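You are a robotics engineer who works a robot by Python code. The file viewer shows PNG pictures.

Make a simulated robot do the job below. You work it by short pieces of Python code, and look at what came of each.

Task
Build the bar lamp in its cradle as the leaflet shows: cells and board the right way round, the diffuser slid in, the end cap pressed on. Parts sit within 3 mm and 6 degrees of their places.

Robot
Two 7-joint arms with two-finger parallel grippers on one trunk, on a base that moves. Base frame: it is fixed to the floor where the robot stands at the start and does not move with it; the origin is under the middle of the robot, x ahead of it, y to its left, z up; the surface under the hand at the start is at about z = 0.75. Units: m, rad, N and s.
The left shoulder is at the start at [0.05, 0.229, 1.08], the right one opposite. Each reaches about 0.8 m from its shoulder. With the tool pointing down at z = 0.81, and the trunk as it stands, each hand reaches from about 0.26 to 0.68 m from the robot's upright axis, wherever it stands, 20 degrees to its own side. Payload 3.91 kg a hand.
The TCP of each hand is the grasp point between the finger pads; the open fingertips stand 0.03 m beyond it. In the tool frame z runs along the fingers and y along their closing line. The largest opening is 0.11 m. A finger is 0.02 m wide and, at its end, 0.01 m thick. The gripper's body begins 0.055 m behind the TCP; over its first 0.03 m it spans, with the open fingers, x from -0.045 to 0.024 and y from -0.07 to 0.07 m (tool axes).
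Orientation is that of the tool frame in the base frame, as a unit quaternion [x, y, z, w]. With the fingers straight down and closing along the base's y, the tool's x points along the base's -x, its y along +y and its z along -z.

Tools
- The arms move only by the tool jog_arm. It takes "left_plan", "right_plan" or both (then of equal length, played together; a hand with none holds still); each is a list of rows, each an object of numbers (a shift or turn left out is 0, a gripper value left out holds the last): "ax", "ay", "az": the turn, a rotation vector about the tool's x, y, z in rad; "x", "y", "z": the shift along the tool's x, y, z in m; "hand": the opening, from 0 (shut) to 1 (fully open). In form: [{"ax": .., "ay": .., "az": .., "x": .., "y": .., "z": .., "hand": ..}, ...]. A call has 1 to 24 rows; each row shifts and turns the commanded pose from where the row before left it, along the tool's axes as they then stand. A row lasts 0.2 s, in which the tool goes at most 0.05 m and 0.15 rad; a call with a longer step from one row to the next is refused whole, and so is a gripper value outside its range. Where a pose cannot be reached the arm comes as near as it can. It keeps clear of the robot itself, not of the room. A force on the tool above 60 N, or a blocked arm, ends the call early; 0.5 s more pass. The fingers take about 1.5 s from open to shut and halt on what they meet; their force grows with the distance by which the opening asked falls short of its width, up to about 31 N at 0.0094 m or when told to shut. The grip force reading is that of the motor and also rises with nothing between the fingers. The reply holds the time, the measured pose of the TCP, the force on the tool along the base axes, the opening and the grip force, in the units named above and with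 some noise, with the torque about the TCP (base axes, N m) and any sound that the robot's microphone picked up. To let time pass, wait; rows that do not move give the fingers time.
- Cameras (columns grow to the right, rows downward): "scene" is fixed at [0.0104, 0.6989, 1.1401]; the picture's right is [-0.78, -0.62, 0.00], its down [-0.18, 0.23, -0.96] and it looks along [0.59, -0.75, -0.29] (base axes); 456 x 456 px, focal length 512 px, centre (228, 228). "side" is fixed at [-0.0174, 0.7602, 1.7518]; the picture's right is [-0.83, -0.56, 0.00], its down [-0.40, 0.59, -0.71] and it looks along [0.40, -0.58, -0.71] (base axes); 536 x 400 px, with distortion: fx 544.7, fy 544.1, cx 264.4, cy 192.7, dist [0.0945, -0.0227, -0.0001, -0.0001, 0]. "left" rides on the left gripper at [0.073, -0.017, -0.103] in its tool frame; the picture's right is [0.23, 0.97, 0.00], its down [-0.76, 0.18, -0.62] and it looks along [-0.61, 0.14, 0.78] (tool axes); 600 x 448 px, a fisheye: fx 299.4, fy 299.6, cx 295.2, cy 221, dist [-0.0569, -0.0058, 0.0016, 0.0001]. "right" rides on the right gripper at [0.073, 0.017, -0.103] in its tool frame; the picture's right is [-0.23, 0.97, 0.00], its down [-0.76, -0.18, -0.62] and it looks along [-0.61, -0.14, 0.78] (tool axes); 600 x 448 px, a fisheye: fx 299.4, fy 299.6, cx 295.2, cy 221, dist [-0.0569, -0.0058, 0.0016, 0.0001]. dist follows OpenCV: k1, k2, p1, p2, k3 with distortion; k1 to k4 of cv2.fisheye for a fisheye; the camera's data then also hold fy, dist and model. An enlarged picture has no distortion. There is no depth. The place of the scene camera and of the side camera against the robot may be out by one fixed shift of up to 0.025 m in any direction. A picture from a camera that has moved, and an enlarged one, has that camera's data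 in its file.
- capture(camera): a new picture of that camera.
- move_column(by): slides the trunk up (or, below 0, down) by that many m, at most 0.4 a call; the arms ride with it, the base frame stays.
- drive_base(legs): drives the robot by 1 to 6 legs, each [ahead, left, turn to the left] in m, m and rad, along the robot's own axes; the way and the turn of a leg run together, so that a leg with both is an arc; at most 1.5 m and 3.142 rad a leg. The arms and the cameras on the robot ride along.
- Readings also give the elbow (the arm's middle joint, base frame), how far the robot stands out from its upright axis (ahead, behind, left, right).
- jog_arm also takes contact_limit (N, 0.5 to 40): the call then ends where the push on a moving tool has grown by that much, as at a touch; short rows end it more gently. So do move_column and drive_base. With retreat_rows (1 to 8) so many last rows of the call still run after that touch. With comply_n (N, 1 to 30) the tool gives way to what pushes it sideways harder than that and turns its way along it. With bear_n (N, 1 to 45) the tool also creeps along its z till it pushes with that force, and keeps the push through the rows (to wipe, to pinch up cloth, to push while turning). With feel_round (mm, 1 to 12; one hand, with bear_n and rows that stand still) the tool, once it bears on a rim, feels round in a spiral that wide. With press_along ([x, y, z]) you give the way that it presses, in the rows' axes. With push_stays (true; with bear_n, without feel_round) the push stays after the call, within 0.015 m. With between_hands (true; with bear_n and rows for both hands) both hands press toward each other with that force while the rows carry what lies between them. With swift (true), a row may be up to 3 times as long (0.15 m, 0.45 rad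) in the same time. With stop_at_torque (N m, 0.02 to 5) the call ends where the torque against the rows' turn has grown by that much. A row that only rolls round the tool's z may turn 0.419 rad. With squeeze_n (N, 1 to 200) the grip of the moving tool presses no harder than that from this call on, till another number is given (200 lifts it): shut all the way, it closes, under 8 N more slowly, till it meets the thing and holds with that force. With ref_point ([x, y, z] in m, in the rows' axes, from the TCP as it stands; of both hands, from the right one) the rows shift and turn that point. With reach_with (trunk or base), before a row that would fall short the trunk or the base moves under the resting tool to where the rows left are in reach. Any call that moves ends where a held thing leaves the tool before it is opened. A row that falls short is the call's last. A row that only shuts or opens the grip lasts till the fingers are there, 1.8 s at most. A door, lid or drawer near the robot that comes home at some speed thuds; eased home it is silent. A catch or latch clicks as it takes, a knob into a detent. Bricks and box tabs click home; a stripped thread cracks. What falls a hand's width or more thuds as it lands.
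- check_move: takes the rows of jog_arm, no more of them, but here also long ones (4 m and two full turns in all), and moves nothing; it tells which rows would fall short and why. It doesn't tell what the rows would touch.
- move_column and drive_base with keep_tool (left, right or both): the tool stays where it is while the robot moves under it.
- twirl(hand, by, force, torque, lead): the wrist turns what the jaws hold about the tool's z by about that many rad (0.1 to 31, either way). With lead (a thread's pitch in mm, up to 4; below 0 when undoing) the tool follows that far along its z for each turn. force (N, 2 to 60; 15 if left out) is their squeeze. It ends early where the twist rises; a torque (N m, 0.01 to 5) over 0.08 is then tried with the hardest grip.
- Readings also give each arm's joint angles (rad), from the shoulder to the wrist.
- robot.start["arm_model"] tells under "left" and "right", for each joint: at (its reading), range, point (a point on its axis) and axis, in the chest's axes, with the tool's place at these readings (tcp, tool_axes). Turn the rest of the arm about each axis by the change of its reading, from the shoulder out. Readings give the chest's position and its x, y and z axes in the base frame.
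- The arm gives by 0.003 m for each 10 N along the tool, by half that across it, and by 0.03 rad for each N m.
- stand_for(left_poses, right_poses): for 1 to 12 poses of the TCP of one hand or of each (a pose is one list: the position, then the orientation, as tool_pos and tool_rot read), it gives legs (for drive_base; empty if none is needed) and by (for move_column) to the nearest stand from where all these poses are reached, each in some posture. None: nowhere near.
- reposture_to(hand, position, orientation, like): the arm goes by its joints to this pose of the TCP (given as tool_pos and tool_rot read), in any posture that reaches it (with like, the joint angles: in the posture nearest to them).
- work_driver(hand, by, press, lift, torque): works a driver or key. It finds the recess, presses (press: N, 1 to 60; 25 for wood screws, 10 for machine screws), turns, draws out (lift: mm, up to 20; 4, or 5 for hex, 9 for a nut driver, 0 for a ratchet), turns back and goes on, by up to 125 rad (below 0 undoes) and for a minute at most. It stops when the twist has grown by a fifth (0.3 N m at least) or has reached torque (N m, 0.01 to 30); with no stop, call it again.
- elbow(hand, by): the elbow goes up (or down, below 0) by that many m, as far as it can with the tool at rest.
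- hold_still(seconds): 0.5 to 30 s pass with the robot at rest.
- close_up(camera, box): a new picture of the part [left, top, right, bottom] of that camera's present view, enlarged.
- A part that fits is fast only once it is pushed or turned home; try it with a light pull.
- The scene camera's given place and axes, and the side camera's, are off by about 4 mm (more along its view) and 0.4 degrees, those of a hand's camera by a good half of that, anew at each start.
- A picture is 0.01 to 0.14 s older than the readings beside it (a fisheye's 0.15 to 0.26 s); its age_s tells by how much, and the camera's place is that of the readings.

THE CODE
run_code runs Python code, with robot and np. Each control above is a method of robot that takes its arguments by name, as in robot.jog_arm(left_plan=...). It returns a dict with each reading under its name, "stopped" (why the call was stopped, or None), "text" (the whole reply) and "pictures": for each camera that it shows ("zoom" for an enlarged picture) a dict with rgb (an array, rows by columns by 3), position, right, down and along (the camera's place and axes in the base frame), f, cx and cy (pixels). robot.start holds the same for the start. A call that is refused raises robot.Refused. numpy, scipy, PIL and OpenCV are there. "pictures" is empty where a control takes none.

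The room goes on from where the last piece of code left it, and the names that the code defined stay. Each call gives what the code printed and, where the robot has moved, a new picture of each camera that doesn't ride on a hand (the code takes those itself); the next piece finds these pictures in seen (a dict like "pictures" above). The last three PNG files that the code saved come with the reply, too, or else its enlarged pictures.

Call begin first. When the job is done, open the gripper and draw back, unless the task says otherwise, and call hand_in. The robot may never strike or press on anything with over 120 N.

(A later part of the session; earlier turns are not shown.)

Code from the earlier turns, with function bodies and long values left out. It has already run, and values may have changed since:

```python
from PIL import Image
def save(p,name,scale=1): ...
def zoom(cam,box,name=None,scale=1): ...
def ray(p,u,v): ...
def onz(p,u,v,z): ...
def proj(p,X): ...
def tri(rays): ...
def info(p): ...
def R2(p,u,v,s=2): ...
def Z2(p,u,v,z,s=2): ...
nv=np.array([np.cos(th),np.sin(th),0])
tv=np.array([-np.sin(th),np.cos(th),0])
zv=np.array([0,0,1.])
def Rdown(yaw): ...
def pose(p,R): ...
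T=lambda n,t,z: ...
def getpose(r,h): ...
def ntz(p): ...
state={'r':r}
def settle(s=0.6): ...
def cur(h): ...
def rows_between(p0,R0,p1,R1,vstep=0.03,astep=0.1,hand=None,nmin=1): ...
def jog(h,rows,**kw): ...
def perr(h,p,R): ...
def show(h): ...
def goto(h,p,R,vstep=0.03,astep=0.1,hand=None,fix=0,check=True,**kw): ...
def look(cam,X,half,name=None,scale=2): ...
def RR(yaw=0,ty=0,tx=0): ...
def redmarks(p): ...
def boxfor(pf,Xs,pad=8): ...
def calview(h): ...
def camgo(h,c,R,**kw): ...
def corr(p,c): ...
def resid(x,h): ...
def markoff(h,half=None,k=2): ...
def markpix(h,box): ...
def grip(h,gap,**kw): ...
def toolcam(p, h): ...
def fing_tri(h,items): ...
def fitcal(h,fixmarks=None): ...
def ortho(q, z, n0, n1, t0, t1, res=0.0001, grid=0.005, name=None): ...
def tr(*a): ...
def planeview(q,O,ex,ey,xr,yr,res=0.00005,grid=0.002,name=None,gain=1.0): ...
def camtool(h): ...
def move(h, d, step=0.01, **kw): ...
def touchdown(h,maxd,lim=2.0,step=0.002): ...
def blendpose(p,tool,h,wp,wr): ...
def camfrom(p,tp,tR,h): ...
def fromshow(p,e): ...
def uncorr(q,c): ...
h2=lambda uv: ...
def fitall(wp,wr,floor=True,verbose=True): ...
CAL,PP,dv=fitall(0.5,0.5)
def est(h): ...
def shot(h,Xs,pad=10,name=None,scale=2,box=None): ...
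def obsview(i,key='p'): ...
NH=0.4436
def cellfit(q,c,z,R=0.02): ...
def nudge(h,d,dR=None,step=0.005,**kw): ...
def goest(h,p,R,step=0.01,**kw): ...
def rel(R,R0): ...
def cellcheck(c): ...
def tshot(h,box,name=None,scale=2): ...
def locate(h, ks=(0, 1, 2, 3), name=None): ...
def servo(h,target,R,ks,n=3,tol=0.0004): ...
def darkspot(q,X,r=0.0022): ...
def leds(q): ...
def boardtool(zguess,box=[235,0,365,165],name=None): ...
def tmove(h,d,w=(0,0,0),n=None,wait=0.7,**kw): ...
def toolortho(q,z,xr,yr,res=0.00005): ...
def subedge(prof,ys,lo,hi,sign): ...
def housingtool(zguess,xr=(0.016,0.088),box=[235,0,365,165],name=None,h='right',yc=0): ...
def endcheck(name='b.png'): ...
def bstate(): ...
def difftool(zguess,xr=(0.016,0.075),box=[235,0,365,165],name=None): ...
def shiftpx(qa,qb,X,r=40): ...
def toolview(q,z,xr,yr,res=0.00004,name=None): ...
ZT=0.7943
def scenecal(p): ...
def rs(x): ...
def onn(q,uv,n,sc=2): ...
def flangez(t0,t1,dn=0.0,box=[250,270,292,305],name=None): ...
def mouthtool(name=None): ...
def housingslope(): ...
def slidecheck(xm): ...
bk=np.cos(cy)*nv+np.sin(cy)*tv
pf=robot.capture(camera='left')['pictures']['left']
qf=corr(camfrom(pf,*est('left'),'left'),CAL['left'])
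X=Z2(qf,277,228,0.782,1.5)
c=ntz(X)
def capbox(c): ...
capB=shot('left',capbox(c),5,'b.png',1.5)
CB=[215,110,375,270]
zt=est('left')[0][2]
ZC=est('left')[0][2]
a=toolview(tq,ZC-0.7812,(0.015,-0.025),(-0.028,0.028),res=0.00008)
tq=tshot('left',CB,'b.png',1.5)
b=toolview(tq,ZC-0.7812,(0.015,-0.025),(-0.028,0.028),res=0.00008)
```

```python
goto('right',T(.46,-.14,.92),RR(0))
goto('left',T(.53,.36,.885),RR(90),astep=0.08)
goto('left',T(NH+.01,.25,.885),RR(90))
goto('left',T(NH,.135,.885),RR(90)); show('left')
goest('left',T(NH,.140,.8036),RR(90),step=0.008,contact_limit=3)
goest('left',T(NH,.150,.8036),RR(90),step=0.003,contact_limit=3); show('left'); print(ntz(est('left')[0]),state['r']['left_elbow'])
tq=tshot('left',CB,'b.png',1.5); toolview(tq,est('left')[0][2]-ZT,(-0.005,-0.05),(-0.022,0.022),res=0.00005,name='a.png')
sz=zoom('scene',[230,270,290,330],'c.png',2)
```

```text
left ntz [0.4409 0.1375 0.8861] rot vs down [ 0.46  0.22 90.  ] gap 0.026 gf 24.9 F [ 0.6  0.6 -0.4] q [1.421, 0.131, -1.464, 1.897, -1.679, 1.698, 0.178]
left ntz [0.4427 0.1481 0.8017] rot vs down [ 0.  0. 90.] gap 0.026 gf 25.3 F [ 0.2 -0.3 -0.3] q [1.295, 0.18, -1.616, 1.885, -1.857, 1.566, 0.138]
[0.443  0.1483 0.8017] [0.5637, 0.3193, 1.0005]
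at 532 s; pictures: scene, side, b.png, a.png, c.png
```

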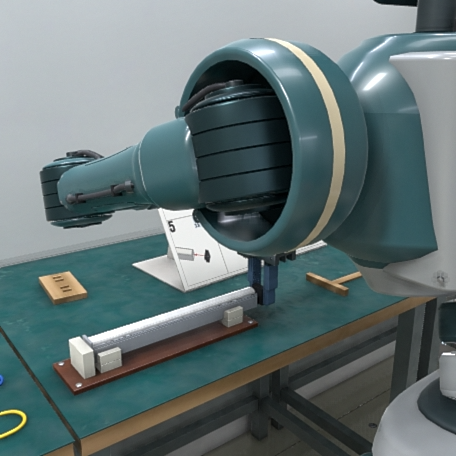

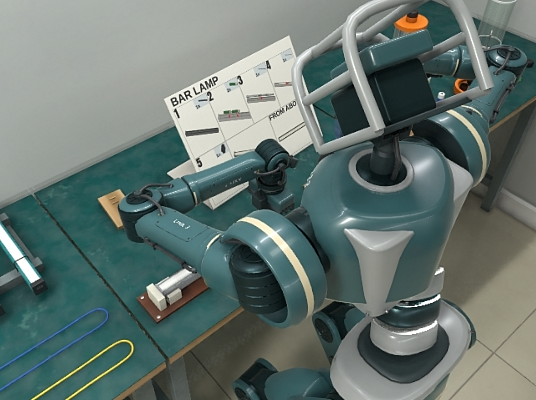

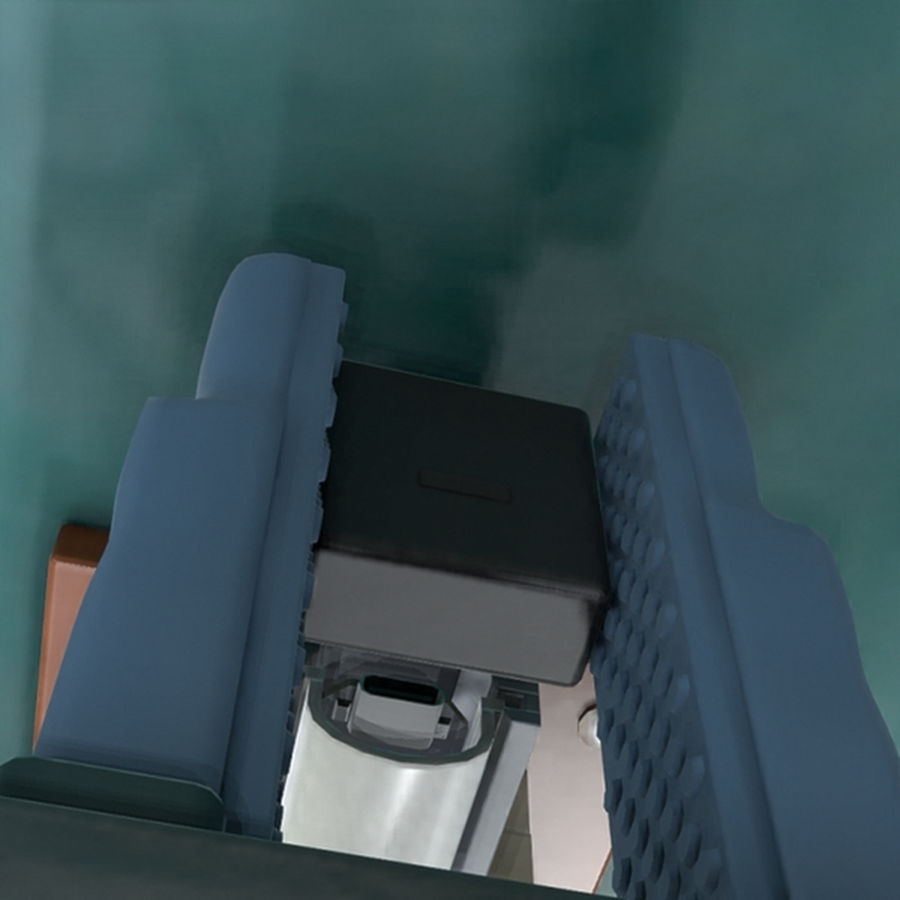

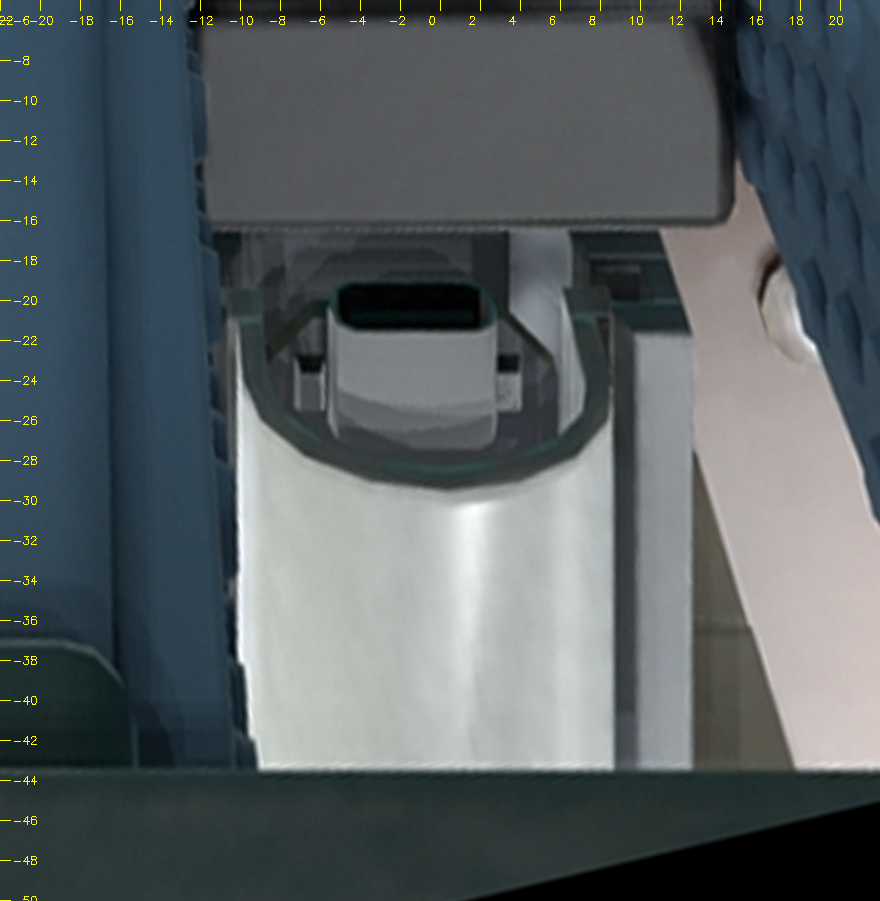

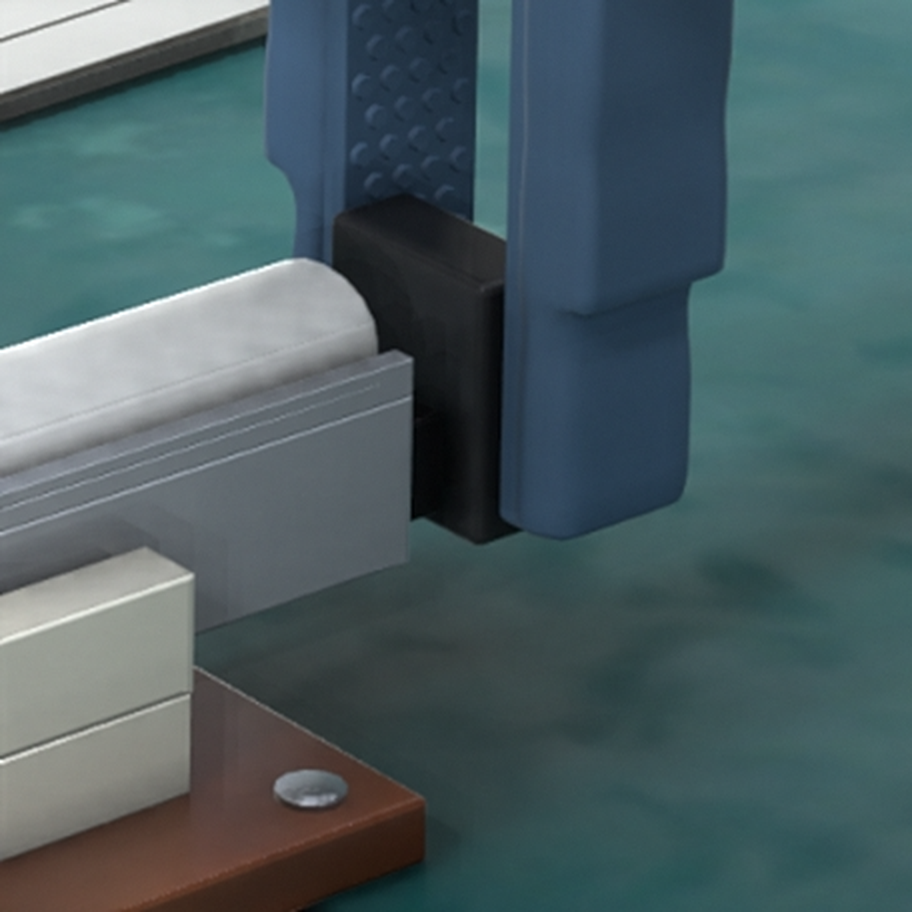

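```python
q=scenecal(sz)
print('housing top',onn(q,(413,357),NH-.01355),'bottom',onn(q,(408,561),NH-.01355))
for dn in (0,-0.0007):
    print('cap bottom',onn(q,(481,543),NH-.0133+dn),onn(q,(520,531),NH-.0133+dn),'top',onn(q,(486,286),NH-.0133+dn))
im=zoom('scene',[250,292,274,316])['rgb']; save((255*(im/255.)**0.55).astype(np.uint8),'a.png',2)
for z in (0.0074,0.0085,0.0095):
    print(z,Z2(tq,539,725,z,1.5)*1e3)
```

```text
housing top [430.05 171.23 794.5 ] bottom [430.05 171.42 769.76]
cap bottom [430.3  160.49 768.73] [430.3  154.7  768.55] top [430.3  160.55 800.13]
cap bottom [429.6  161.1  769.17] [429.6  155.32 769.  ] top [429.6  161.15 800.54]
0.0074 [-21.6525  12.4405   7.4   ]
0.0085 [-22.5993  12.7455   8.5   ]
0.0095 [-23.46    13.0229   9.5   ]
at 532 s; pictures: a.png
```

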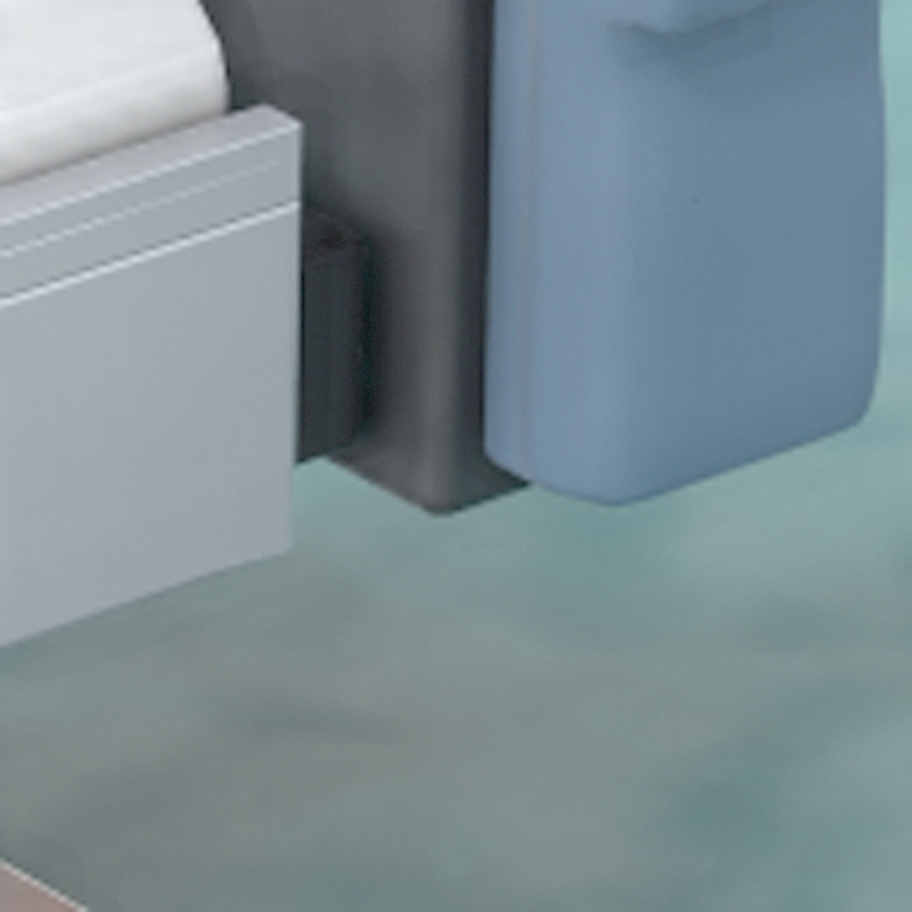

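```python
tmove('left',(-2.0,-1.0,-1.9),contact_limit=3); show('left'); print(ntz(est('left')[0]))
def capcheck():
    p=zoom('scene',[246,288,276,318]); q=scenecal(p)
    a=planeview(q,(NH-.0133)*nv,tv,zv,(.178,.150),(.780,.762),res=0.00004,gain=1.7)
    tq=tshot('left',CB)
    b=toolview(tq,est('left')[0][2]-ZT,(-0.012,-0.030),(-0.014,0.018),res=0.00004)
    save(np.hstack([a[:450],b[:450]]),'a.png'); save((255*(p['rgb']/255.)**0.6).astype(np.uint8),'b.png',1.6)
capcheck()
```

```text
left ntz [0.4453 0.1506 0.8041] rot vs down [ 0.  0. 90.] gap 0.026 gf 24.5 F [ 0.6  0.2 -0.9] q [1.3, 0.187, -1.613, 1.888, -1.852, 1.569, 0.134]
[0.445  0.1507 0.8038]
at 534 s; pictures: scene, side, a.png, b.png
```

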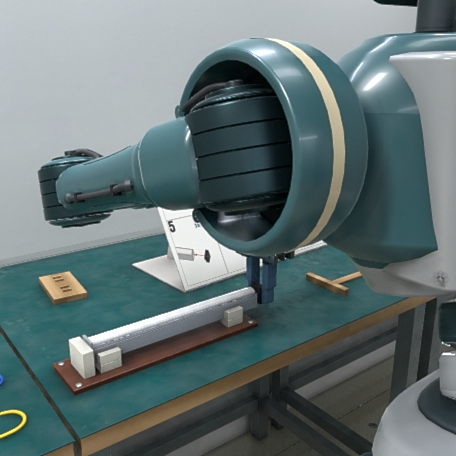

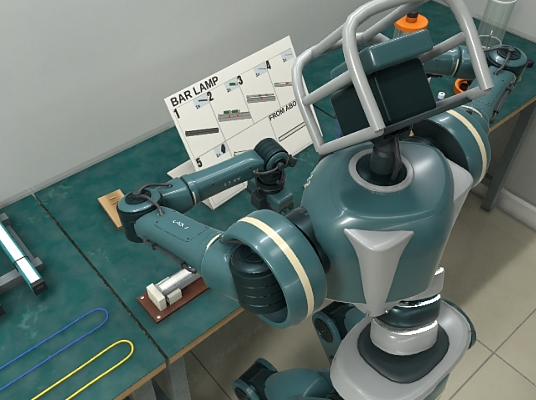

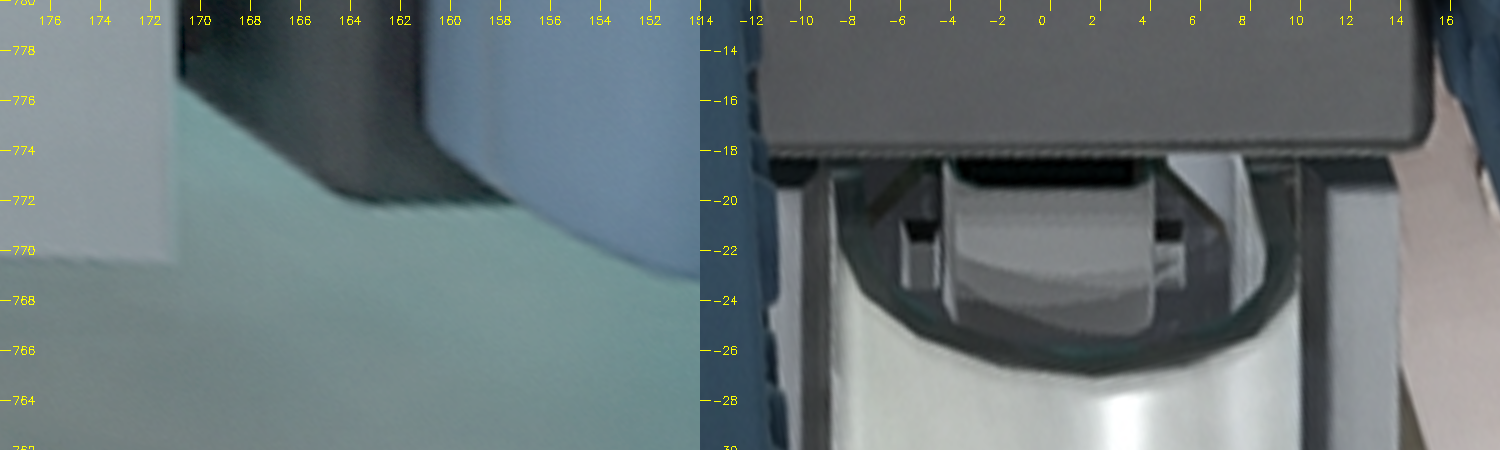

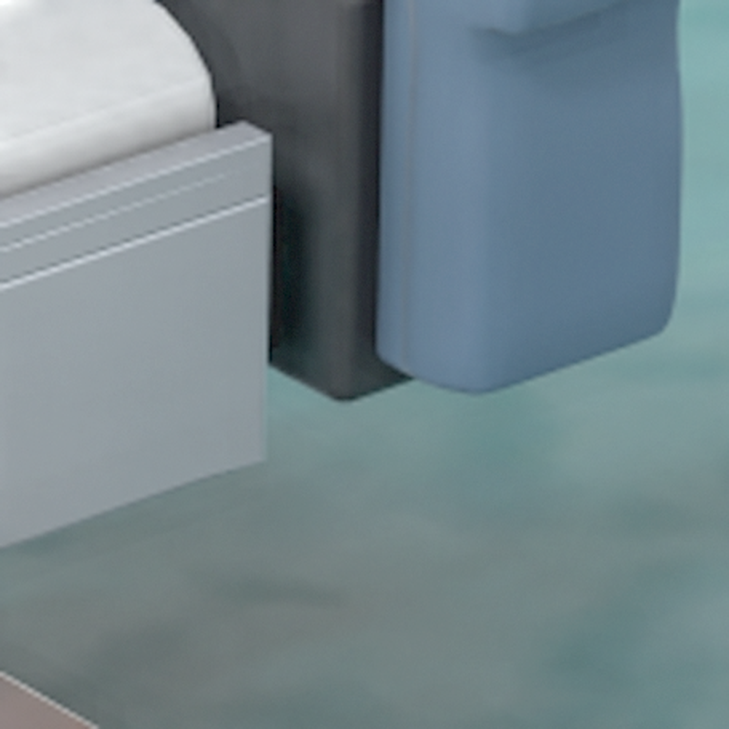

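```python
tmove('left',(0,0.4,0.6),contact_limit=3)
r=tmove('left',(-10,0,0),n=10,contact_limit=4); print(r['text']); show('left'); print(ntz(est('left')[0]))
capcheck()
```

```text
STOPPED: stopped in row 10 (left hand): the force on the tool changed by as much as was asked; the commanded pose now lies on the row's line, as far along as the tool got
time_s: 537.3
left_tool_pos: [0.4682, 0.0401, 0.8043]
left_tool_rot: [-0.611, 0.792, 0.0, 0.0]
left_wrist_force: [-1.0, -0.3, -0.5]
left_wrist_torque: [0.0, 0.03, 0.02]
left_finger_gap: 0.026
left_gripper_force: 23.8
left_joint angles: [1.3, 0.211, -1.613, 1.913, -1.854, 1.567, 0.134]
left_elbow: [0.5666, 0.324, 1.0001]
right_tool_pos: [0.4103, -0.2513, 0.9236]
right_tool_rot: [0.128, 0.992, -0.002, -0.004]
right_wrist_force: [-0.3, 1.2, -0.3]
right_wrist_torque: [0.0, -0.01, 0.02]
right_finger_gap: 0.0899
right_gripper_force: 0.1
right_joint angles: [1.71, 1.386, -1.613, 2.222, -1.491, 1.639, -2.304]
right_elbow: [0.1498, -0.3997, 1.0937]
left joints allow a turn about the tool's z of: [3.142, -2.967]
trunk travel left (down, up): [-0.304, 0.199]
robot x, y, heading: [0.1628, 0.1462, -0.25]
stands out: [0.405, 0.295, 0.326, 0.593]
chest position: [0.1627, 0.147, 1.0842]
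chest axes: [[0.9676, -0.2524, 0.0], [0.2524, 0.9676, 0.0001], [0.0, -0.0001, 1.0]]
stopped in row 10 (left hand): the force on the tool changed by as much as was asked; the commanded pose now lies on the row's line, as far along as the tool got
left ntz [0.4427 0.1576 0.8043] rot vs down [ 0.  0. 90.] gap 0.026 gf 24.4 F [-0.2 -0.8 -0.9] q [1.3, 0.211, -1.613, 1.913, -1.854, 1.567, 0.134]
[0.4431 0.1581 0.804 ]
at 538 s; pictures: scene, side, a.png, b.png
```

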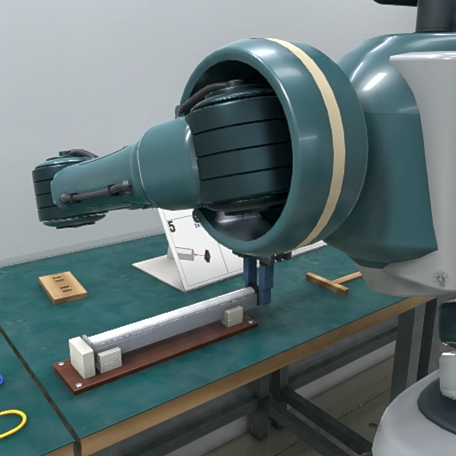

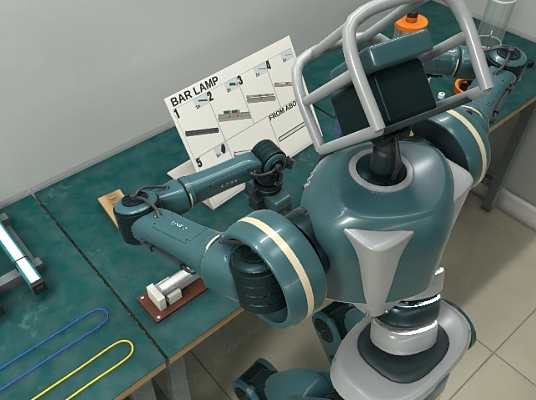

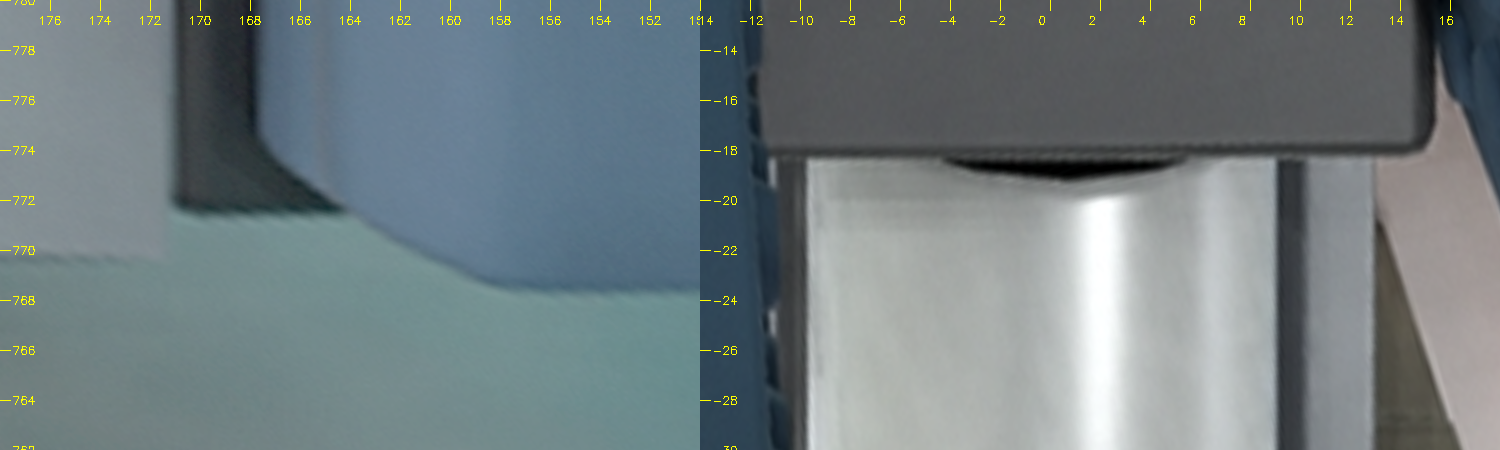

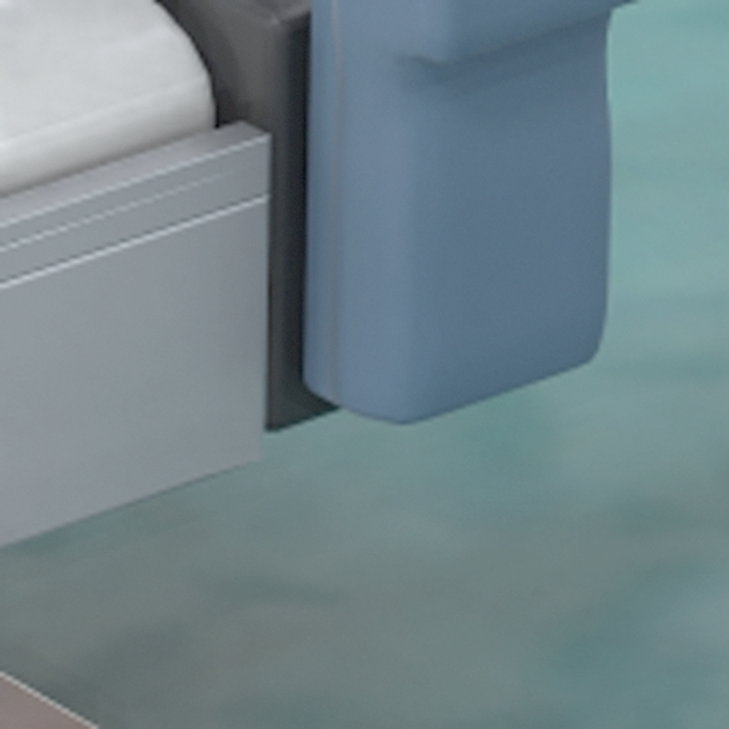

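```python
tmove('left',(0,-0.3,1.3),contact_limit=3); show('left'); capcheck()
im1=np.array(Image.open('a.png'))
r=tmove('left',(-5,0,0),n=10,contact_limit=15); print([l for l in r['text'].split('\n') if not l.startswith('right')]); show('left'); print(ntz(est('left')[0]))
capcheck(); save(np.vstack([im1,np.array(Image.open('a.png'))]),'a.png')
```

```text
STOPPED: stopped in row 1 (left hand): the force on the tool changed by as much as was asked; the commanded pose now lies on the row's line, as far along as the tool got
left ntz [0.4443 0.1577 0.8023] rot vs down [ 0.  0. 90.] gap 0.026 gf 24.3 F [-0.7 -1.   0.8] q [1.299, 0.209, -1.616, 1.908, -1.855, 1.564, 0.131]
>> heard: snap
['time_s: 542.0', 'left_tool_pos: [0.4692, 0.0407, 0.8027]', 'left_tool_rot: [-0.61, 0.792, -0.003, -0.002]', 'left_wrist_force: [-1.3, -11.5, 0.5]', 'left_wrist_torque: [-0.03, 0.04, 0.01]', 'left_finger_gap: 0.026', 'left_gripper_force: 24.3', 'left_joint angles: [1.297, 0.218, -1.614, 1.916, -1.859, 1.559, 0.133]', 'left_elbow: [0.5652, 0.3237, 0.9997]', "left joints allow a turn about the tool's z of: [3.142, -2.967]", 'trunk travel left (down, up): [-0.304, 0.199]', 'robot x, y, heading: [0.1628, 0.1461, -0.25]', 'stands out: [0.405, 0.295, 0.327, 0.593]', 'chest position: [0.1621, 0.1453, 1.0837]', 'chest axes: [[0.9676, -0.2526, 0.0], [0.2526, 0.9676, 0.0009], [-0.0002, -0.0009, 1.0]]', 'heard: snap']
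left ntz [0.4435 0.1584 0.8027] rot vs down [-0.13  0.39 89.91] gap 0.026 gf 24.5 F [  1.2 -10.9  -0.4] q [1.297, 0.218, -1.614, 1.918, -1.859, 1.559, 0.133]
[0.444  0.1584 0.8027]
at 543 s; pictures: scene, side, b.png, a.png
```

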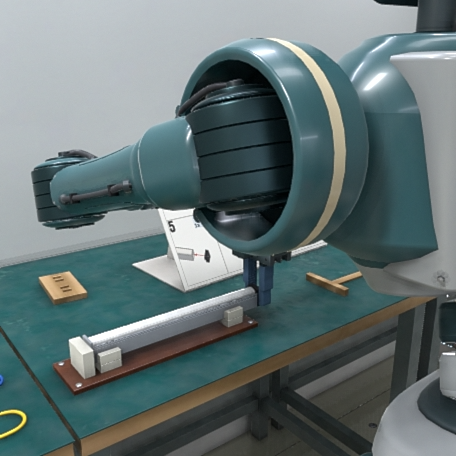

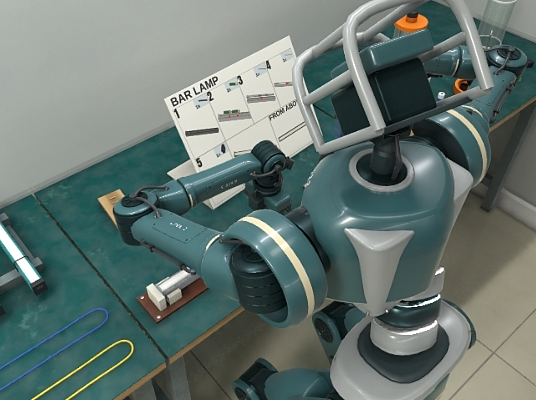

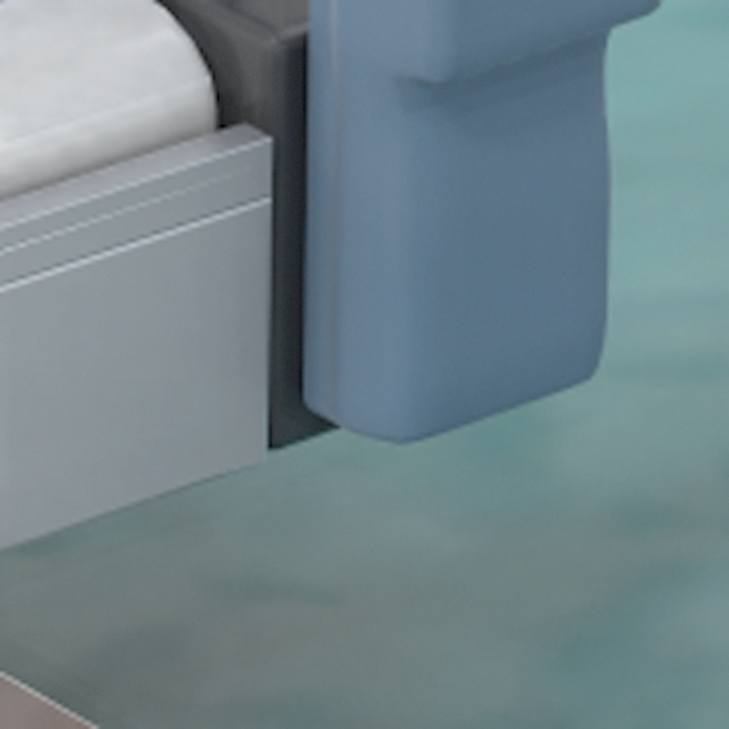

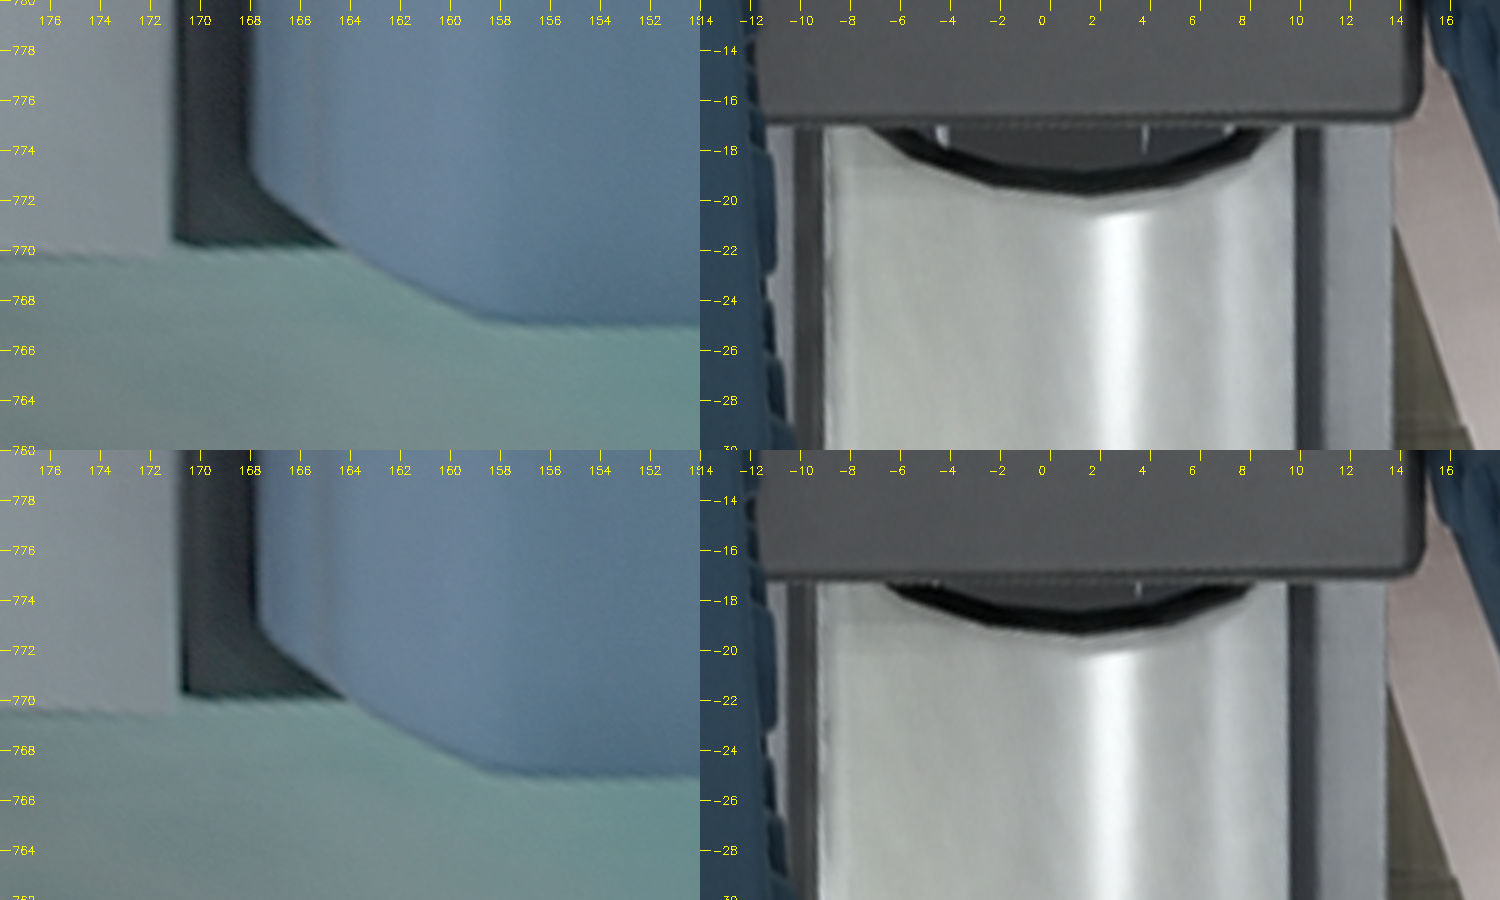

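```python
tmove('left',(3.5,0,0),n=7); show('left'); print(ntz(est('left')[0]))
capcheck(); im1=np.array(Image.open('a.png'))
r=tmove('left',(3.5,0,0),n=7,contact_limit=3); show('left'); print(ntz(est('left')[0]))
capcheck(); save(np.vstack([im1,np.array(Image.open('a.png'))]),'a.png')
```

```text
left ntz [0.4439 0.1582 0.8028] rot vs down [ 0.05  0.25 89.91] gap 0.026 gf 24.4 F [ 0.7 -2.5  1.8] q [1.299, 0.213, -1.614, 1.911, -1.857, 1.562, 0.133]
[0.4439 0.1583 0.8023]
STOPPED: stopped in row 7 (left hand): the force on the tool changed by as much as was asked; the commanded pose now lies on the row's line, as far along as the tool got
left ntz [0.4447 0.1575 0.8017] rot vs down [ 0.14  0.18 90.  ] gap 0.026 gf 24.3 F [-0.4 -0.   2.7] q [1.299, 0.209, -1.614, 1.908, -1.855, 1.564, 0.131]
[0.4446 0.1576 0.8024]
at 547 s; pictures: scene, side, b.png, a.png
```

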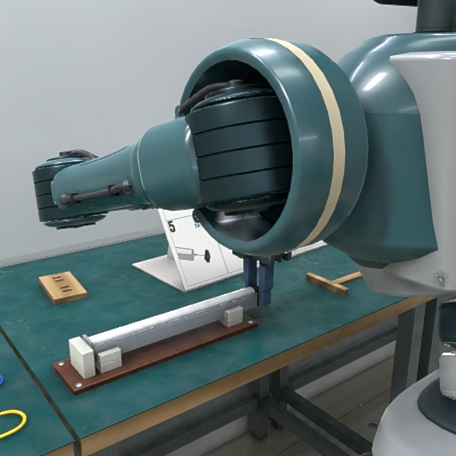

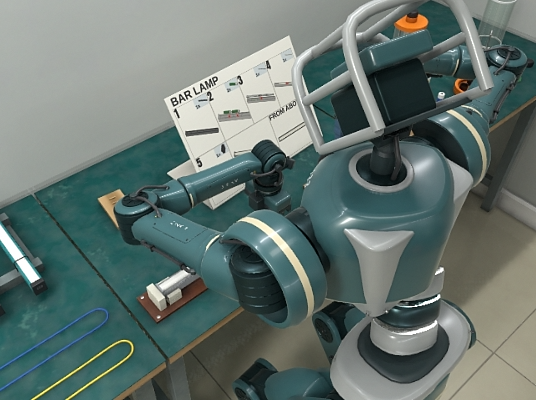

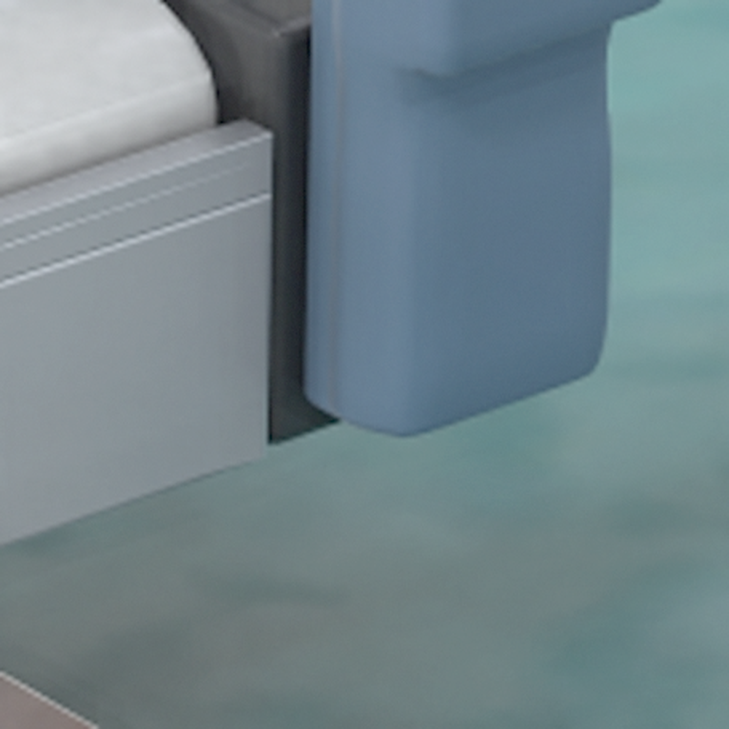

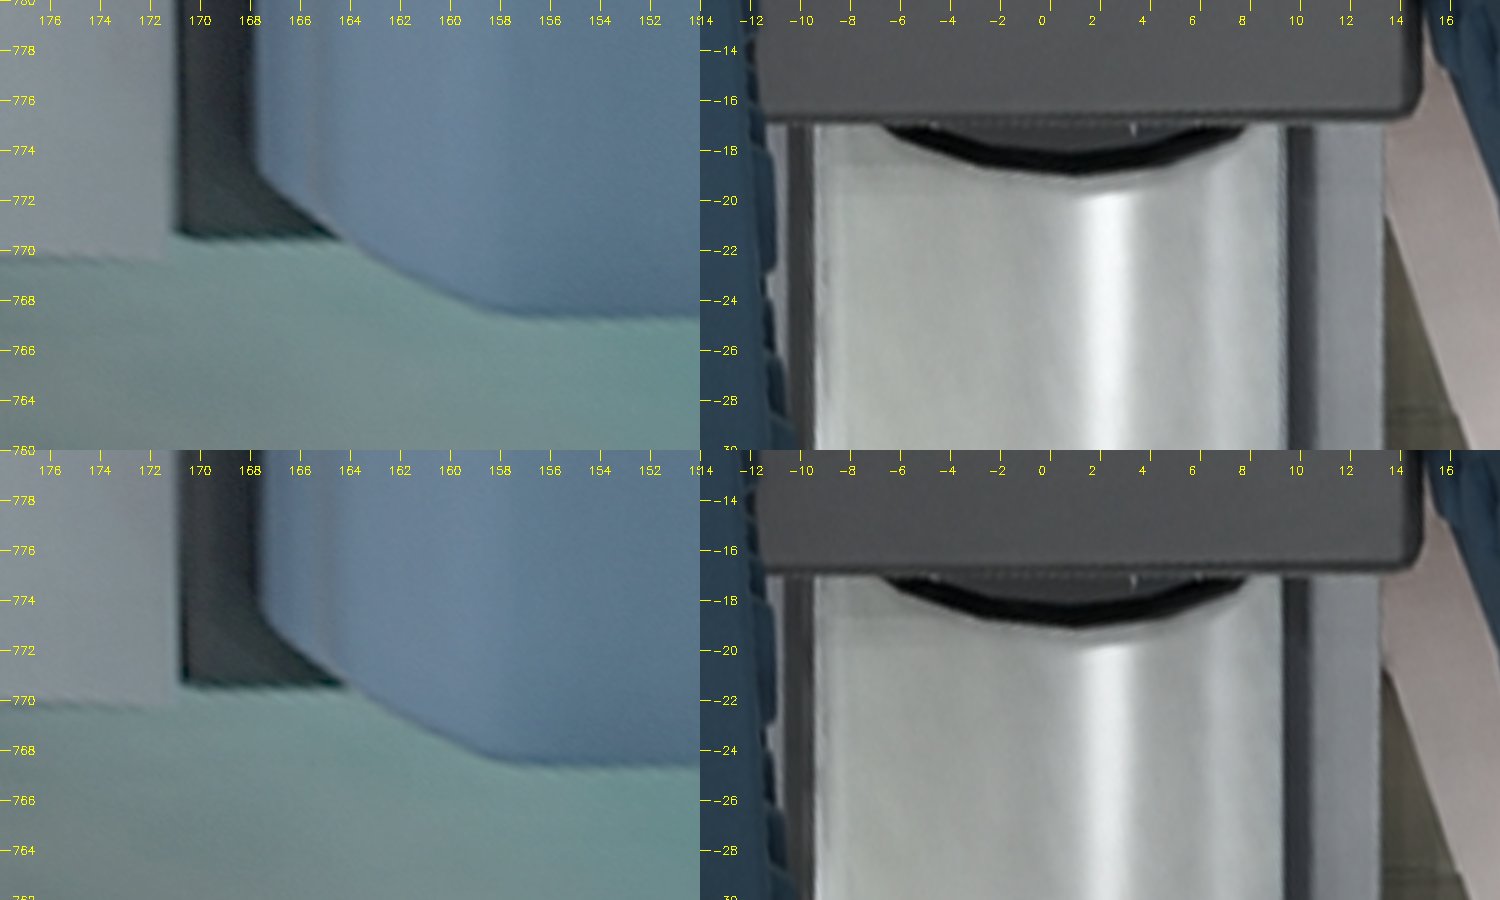

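```python
tmove('left',(0,0,-0.5)); 
r=tmove('left',(2.5,0,0),n=5,contact_limit=5); show('left'); print(ntz(est('left')[0]))
capcheck(); im1=np.array(Image.open('a.png'))
zoom('scene',[62,320,122,380],'c.png',1.5)
```

```text
left ntz [0.4447 0.1546 0.8027] rot vs down [ 0.14  0.18 90.  ] gap 0.026 gf 24.3 F [-0.7  0.3 -0.1] q [1.299, 0.204, -1.614, 1.904, -1.855, 1.564, 0.134]
[0.4441 0.1553 0.8028]
at 551 s; pictures: scene, side, a.png, b.png, c.png
```

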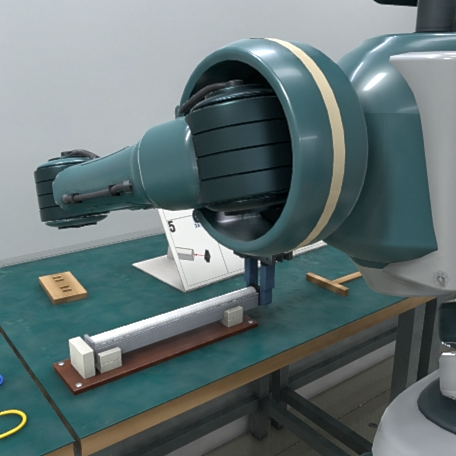

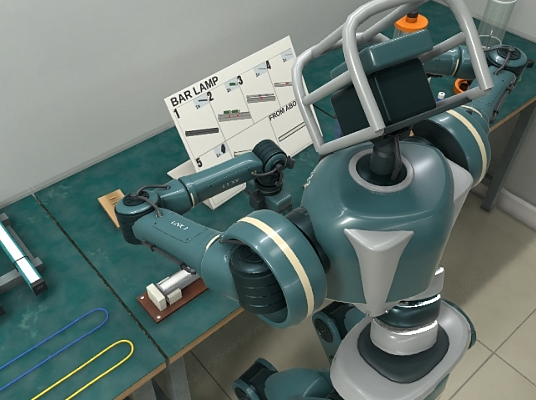

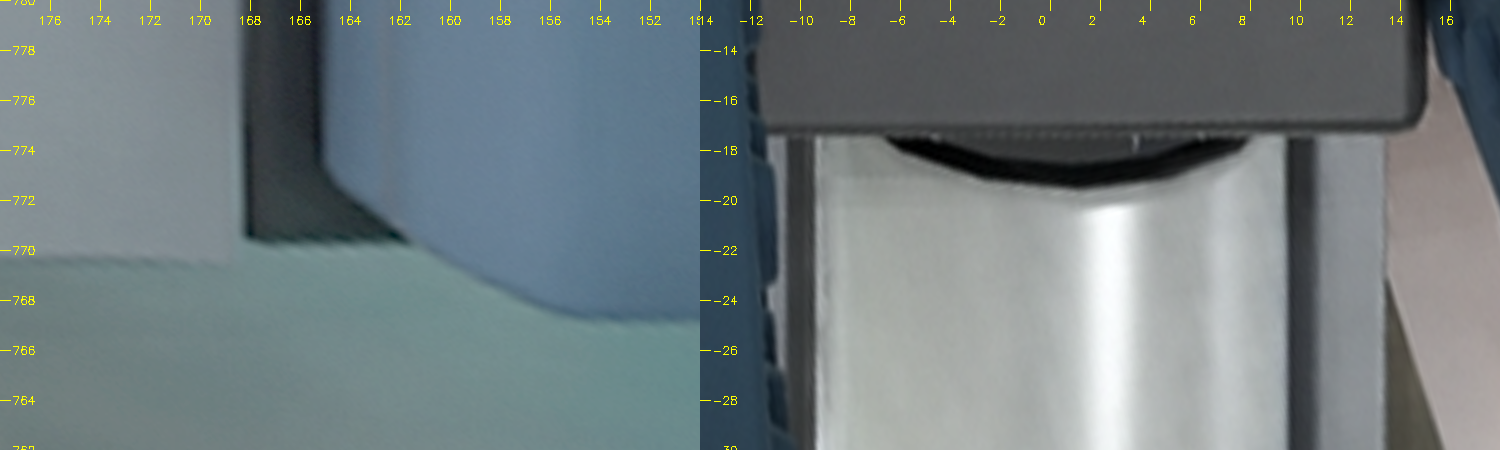

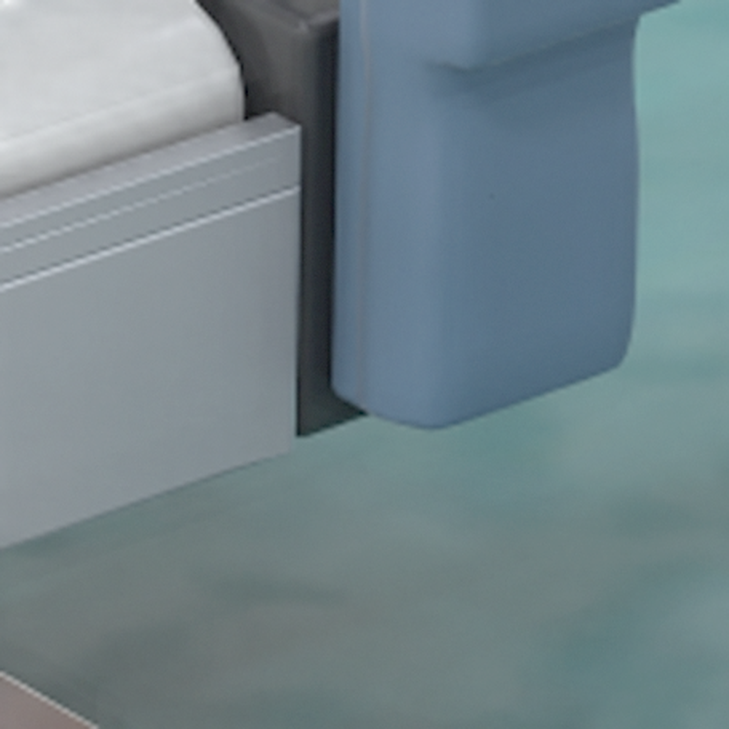

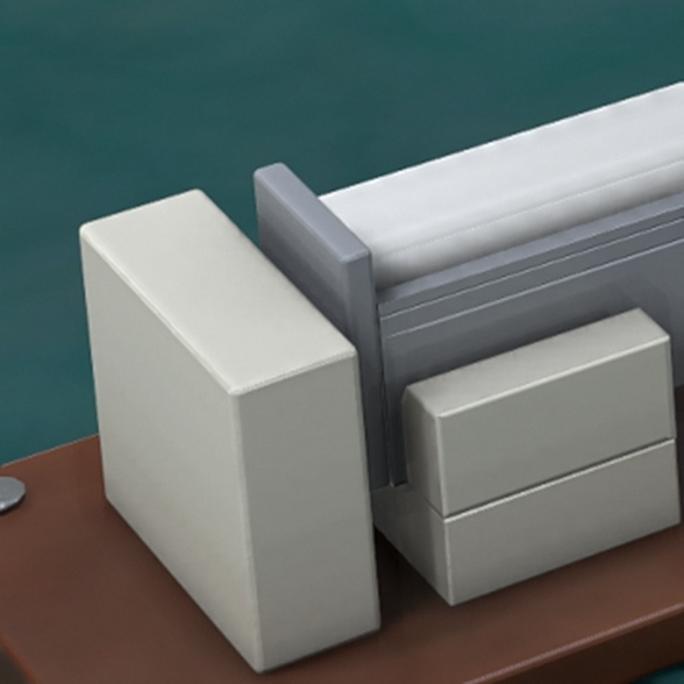

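```python
r=tmove('left',(-6,0,0),n=12,contact_limit=3); show('left'); print(ntz(est('left')[0]))
grip('left',0.05); settle()
tmove('left',(15,0,0),n=3); tmove('left',(15,0,-60),n=6); show('left')
capcheck()
zoom('scene',[45,240,280,420],'c.png',2)
```

```text
STOPPED: stopped in row 6 (left hand): the force on the tool changed by as much as was asked; the commanded pose now lies on the row's line, as far along as the tool got
left ntz [0.4433 0.156  0.802 ] rot vs down [ 0.14  0.18 90.  ] gap 0.026 gf 24.3 F [-0.4  0.9  2.6] q [1.299, 0.206, -1.614, 1.904, -1.855, 1.564, 0.133]
[0.4443 0.1561 0.8029]
left ntz [0.445  0.1273 0.8639] rot vs down [-0.11  0.23 90.07] gap 0.0503 gf 0.0 F [-0.5 -0.2 -0.5] q [1.393, 0.103, -1.508, 1.852, -1.73, 1.662, 0.164]
at 558 s; pictures: scene, side, a.png, b.png, c.png
```

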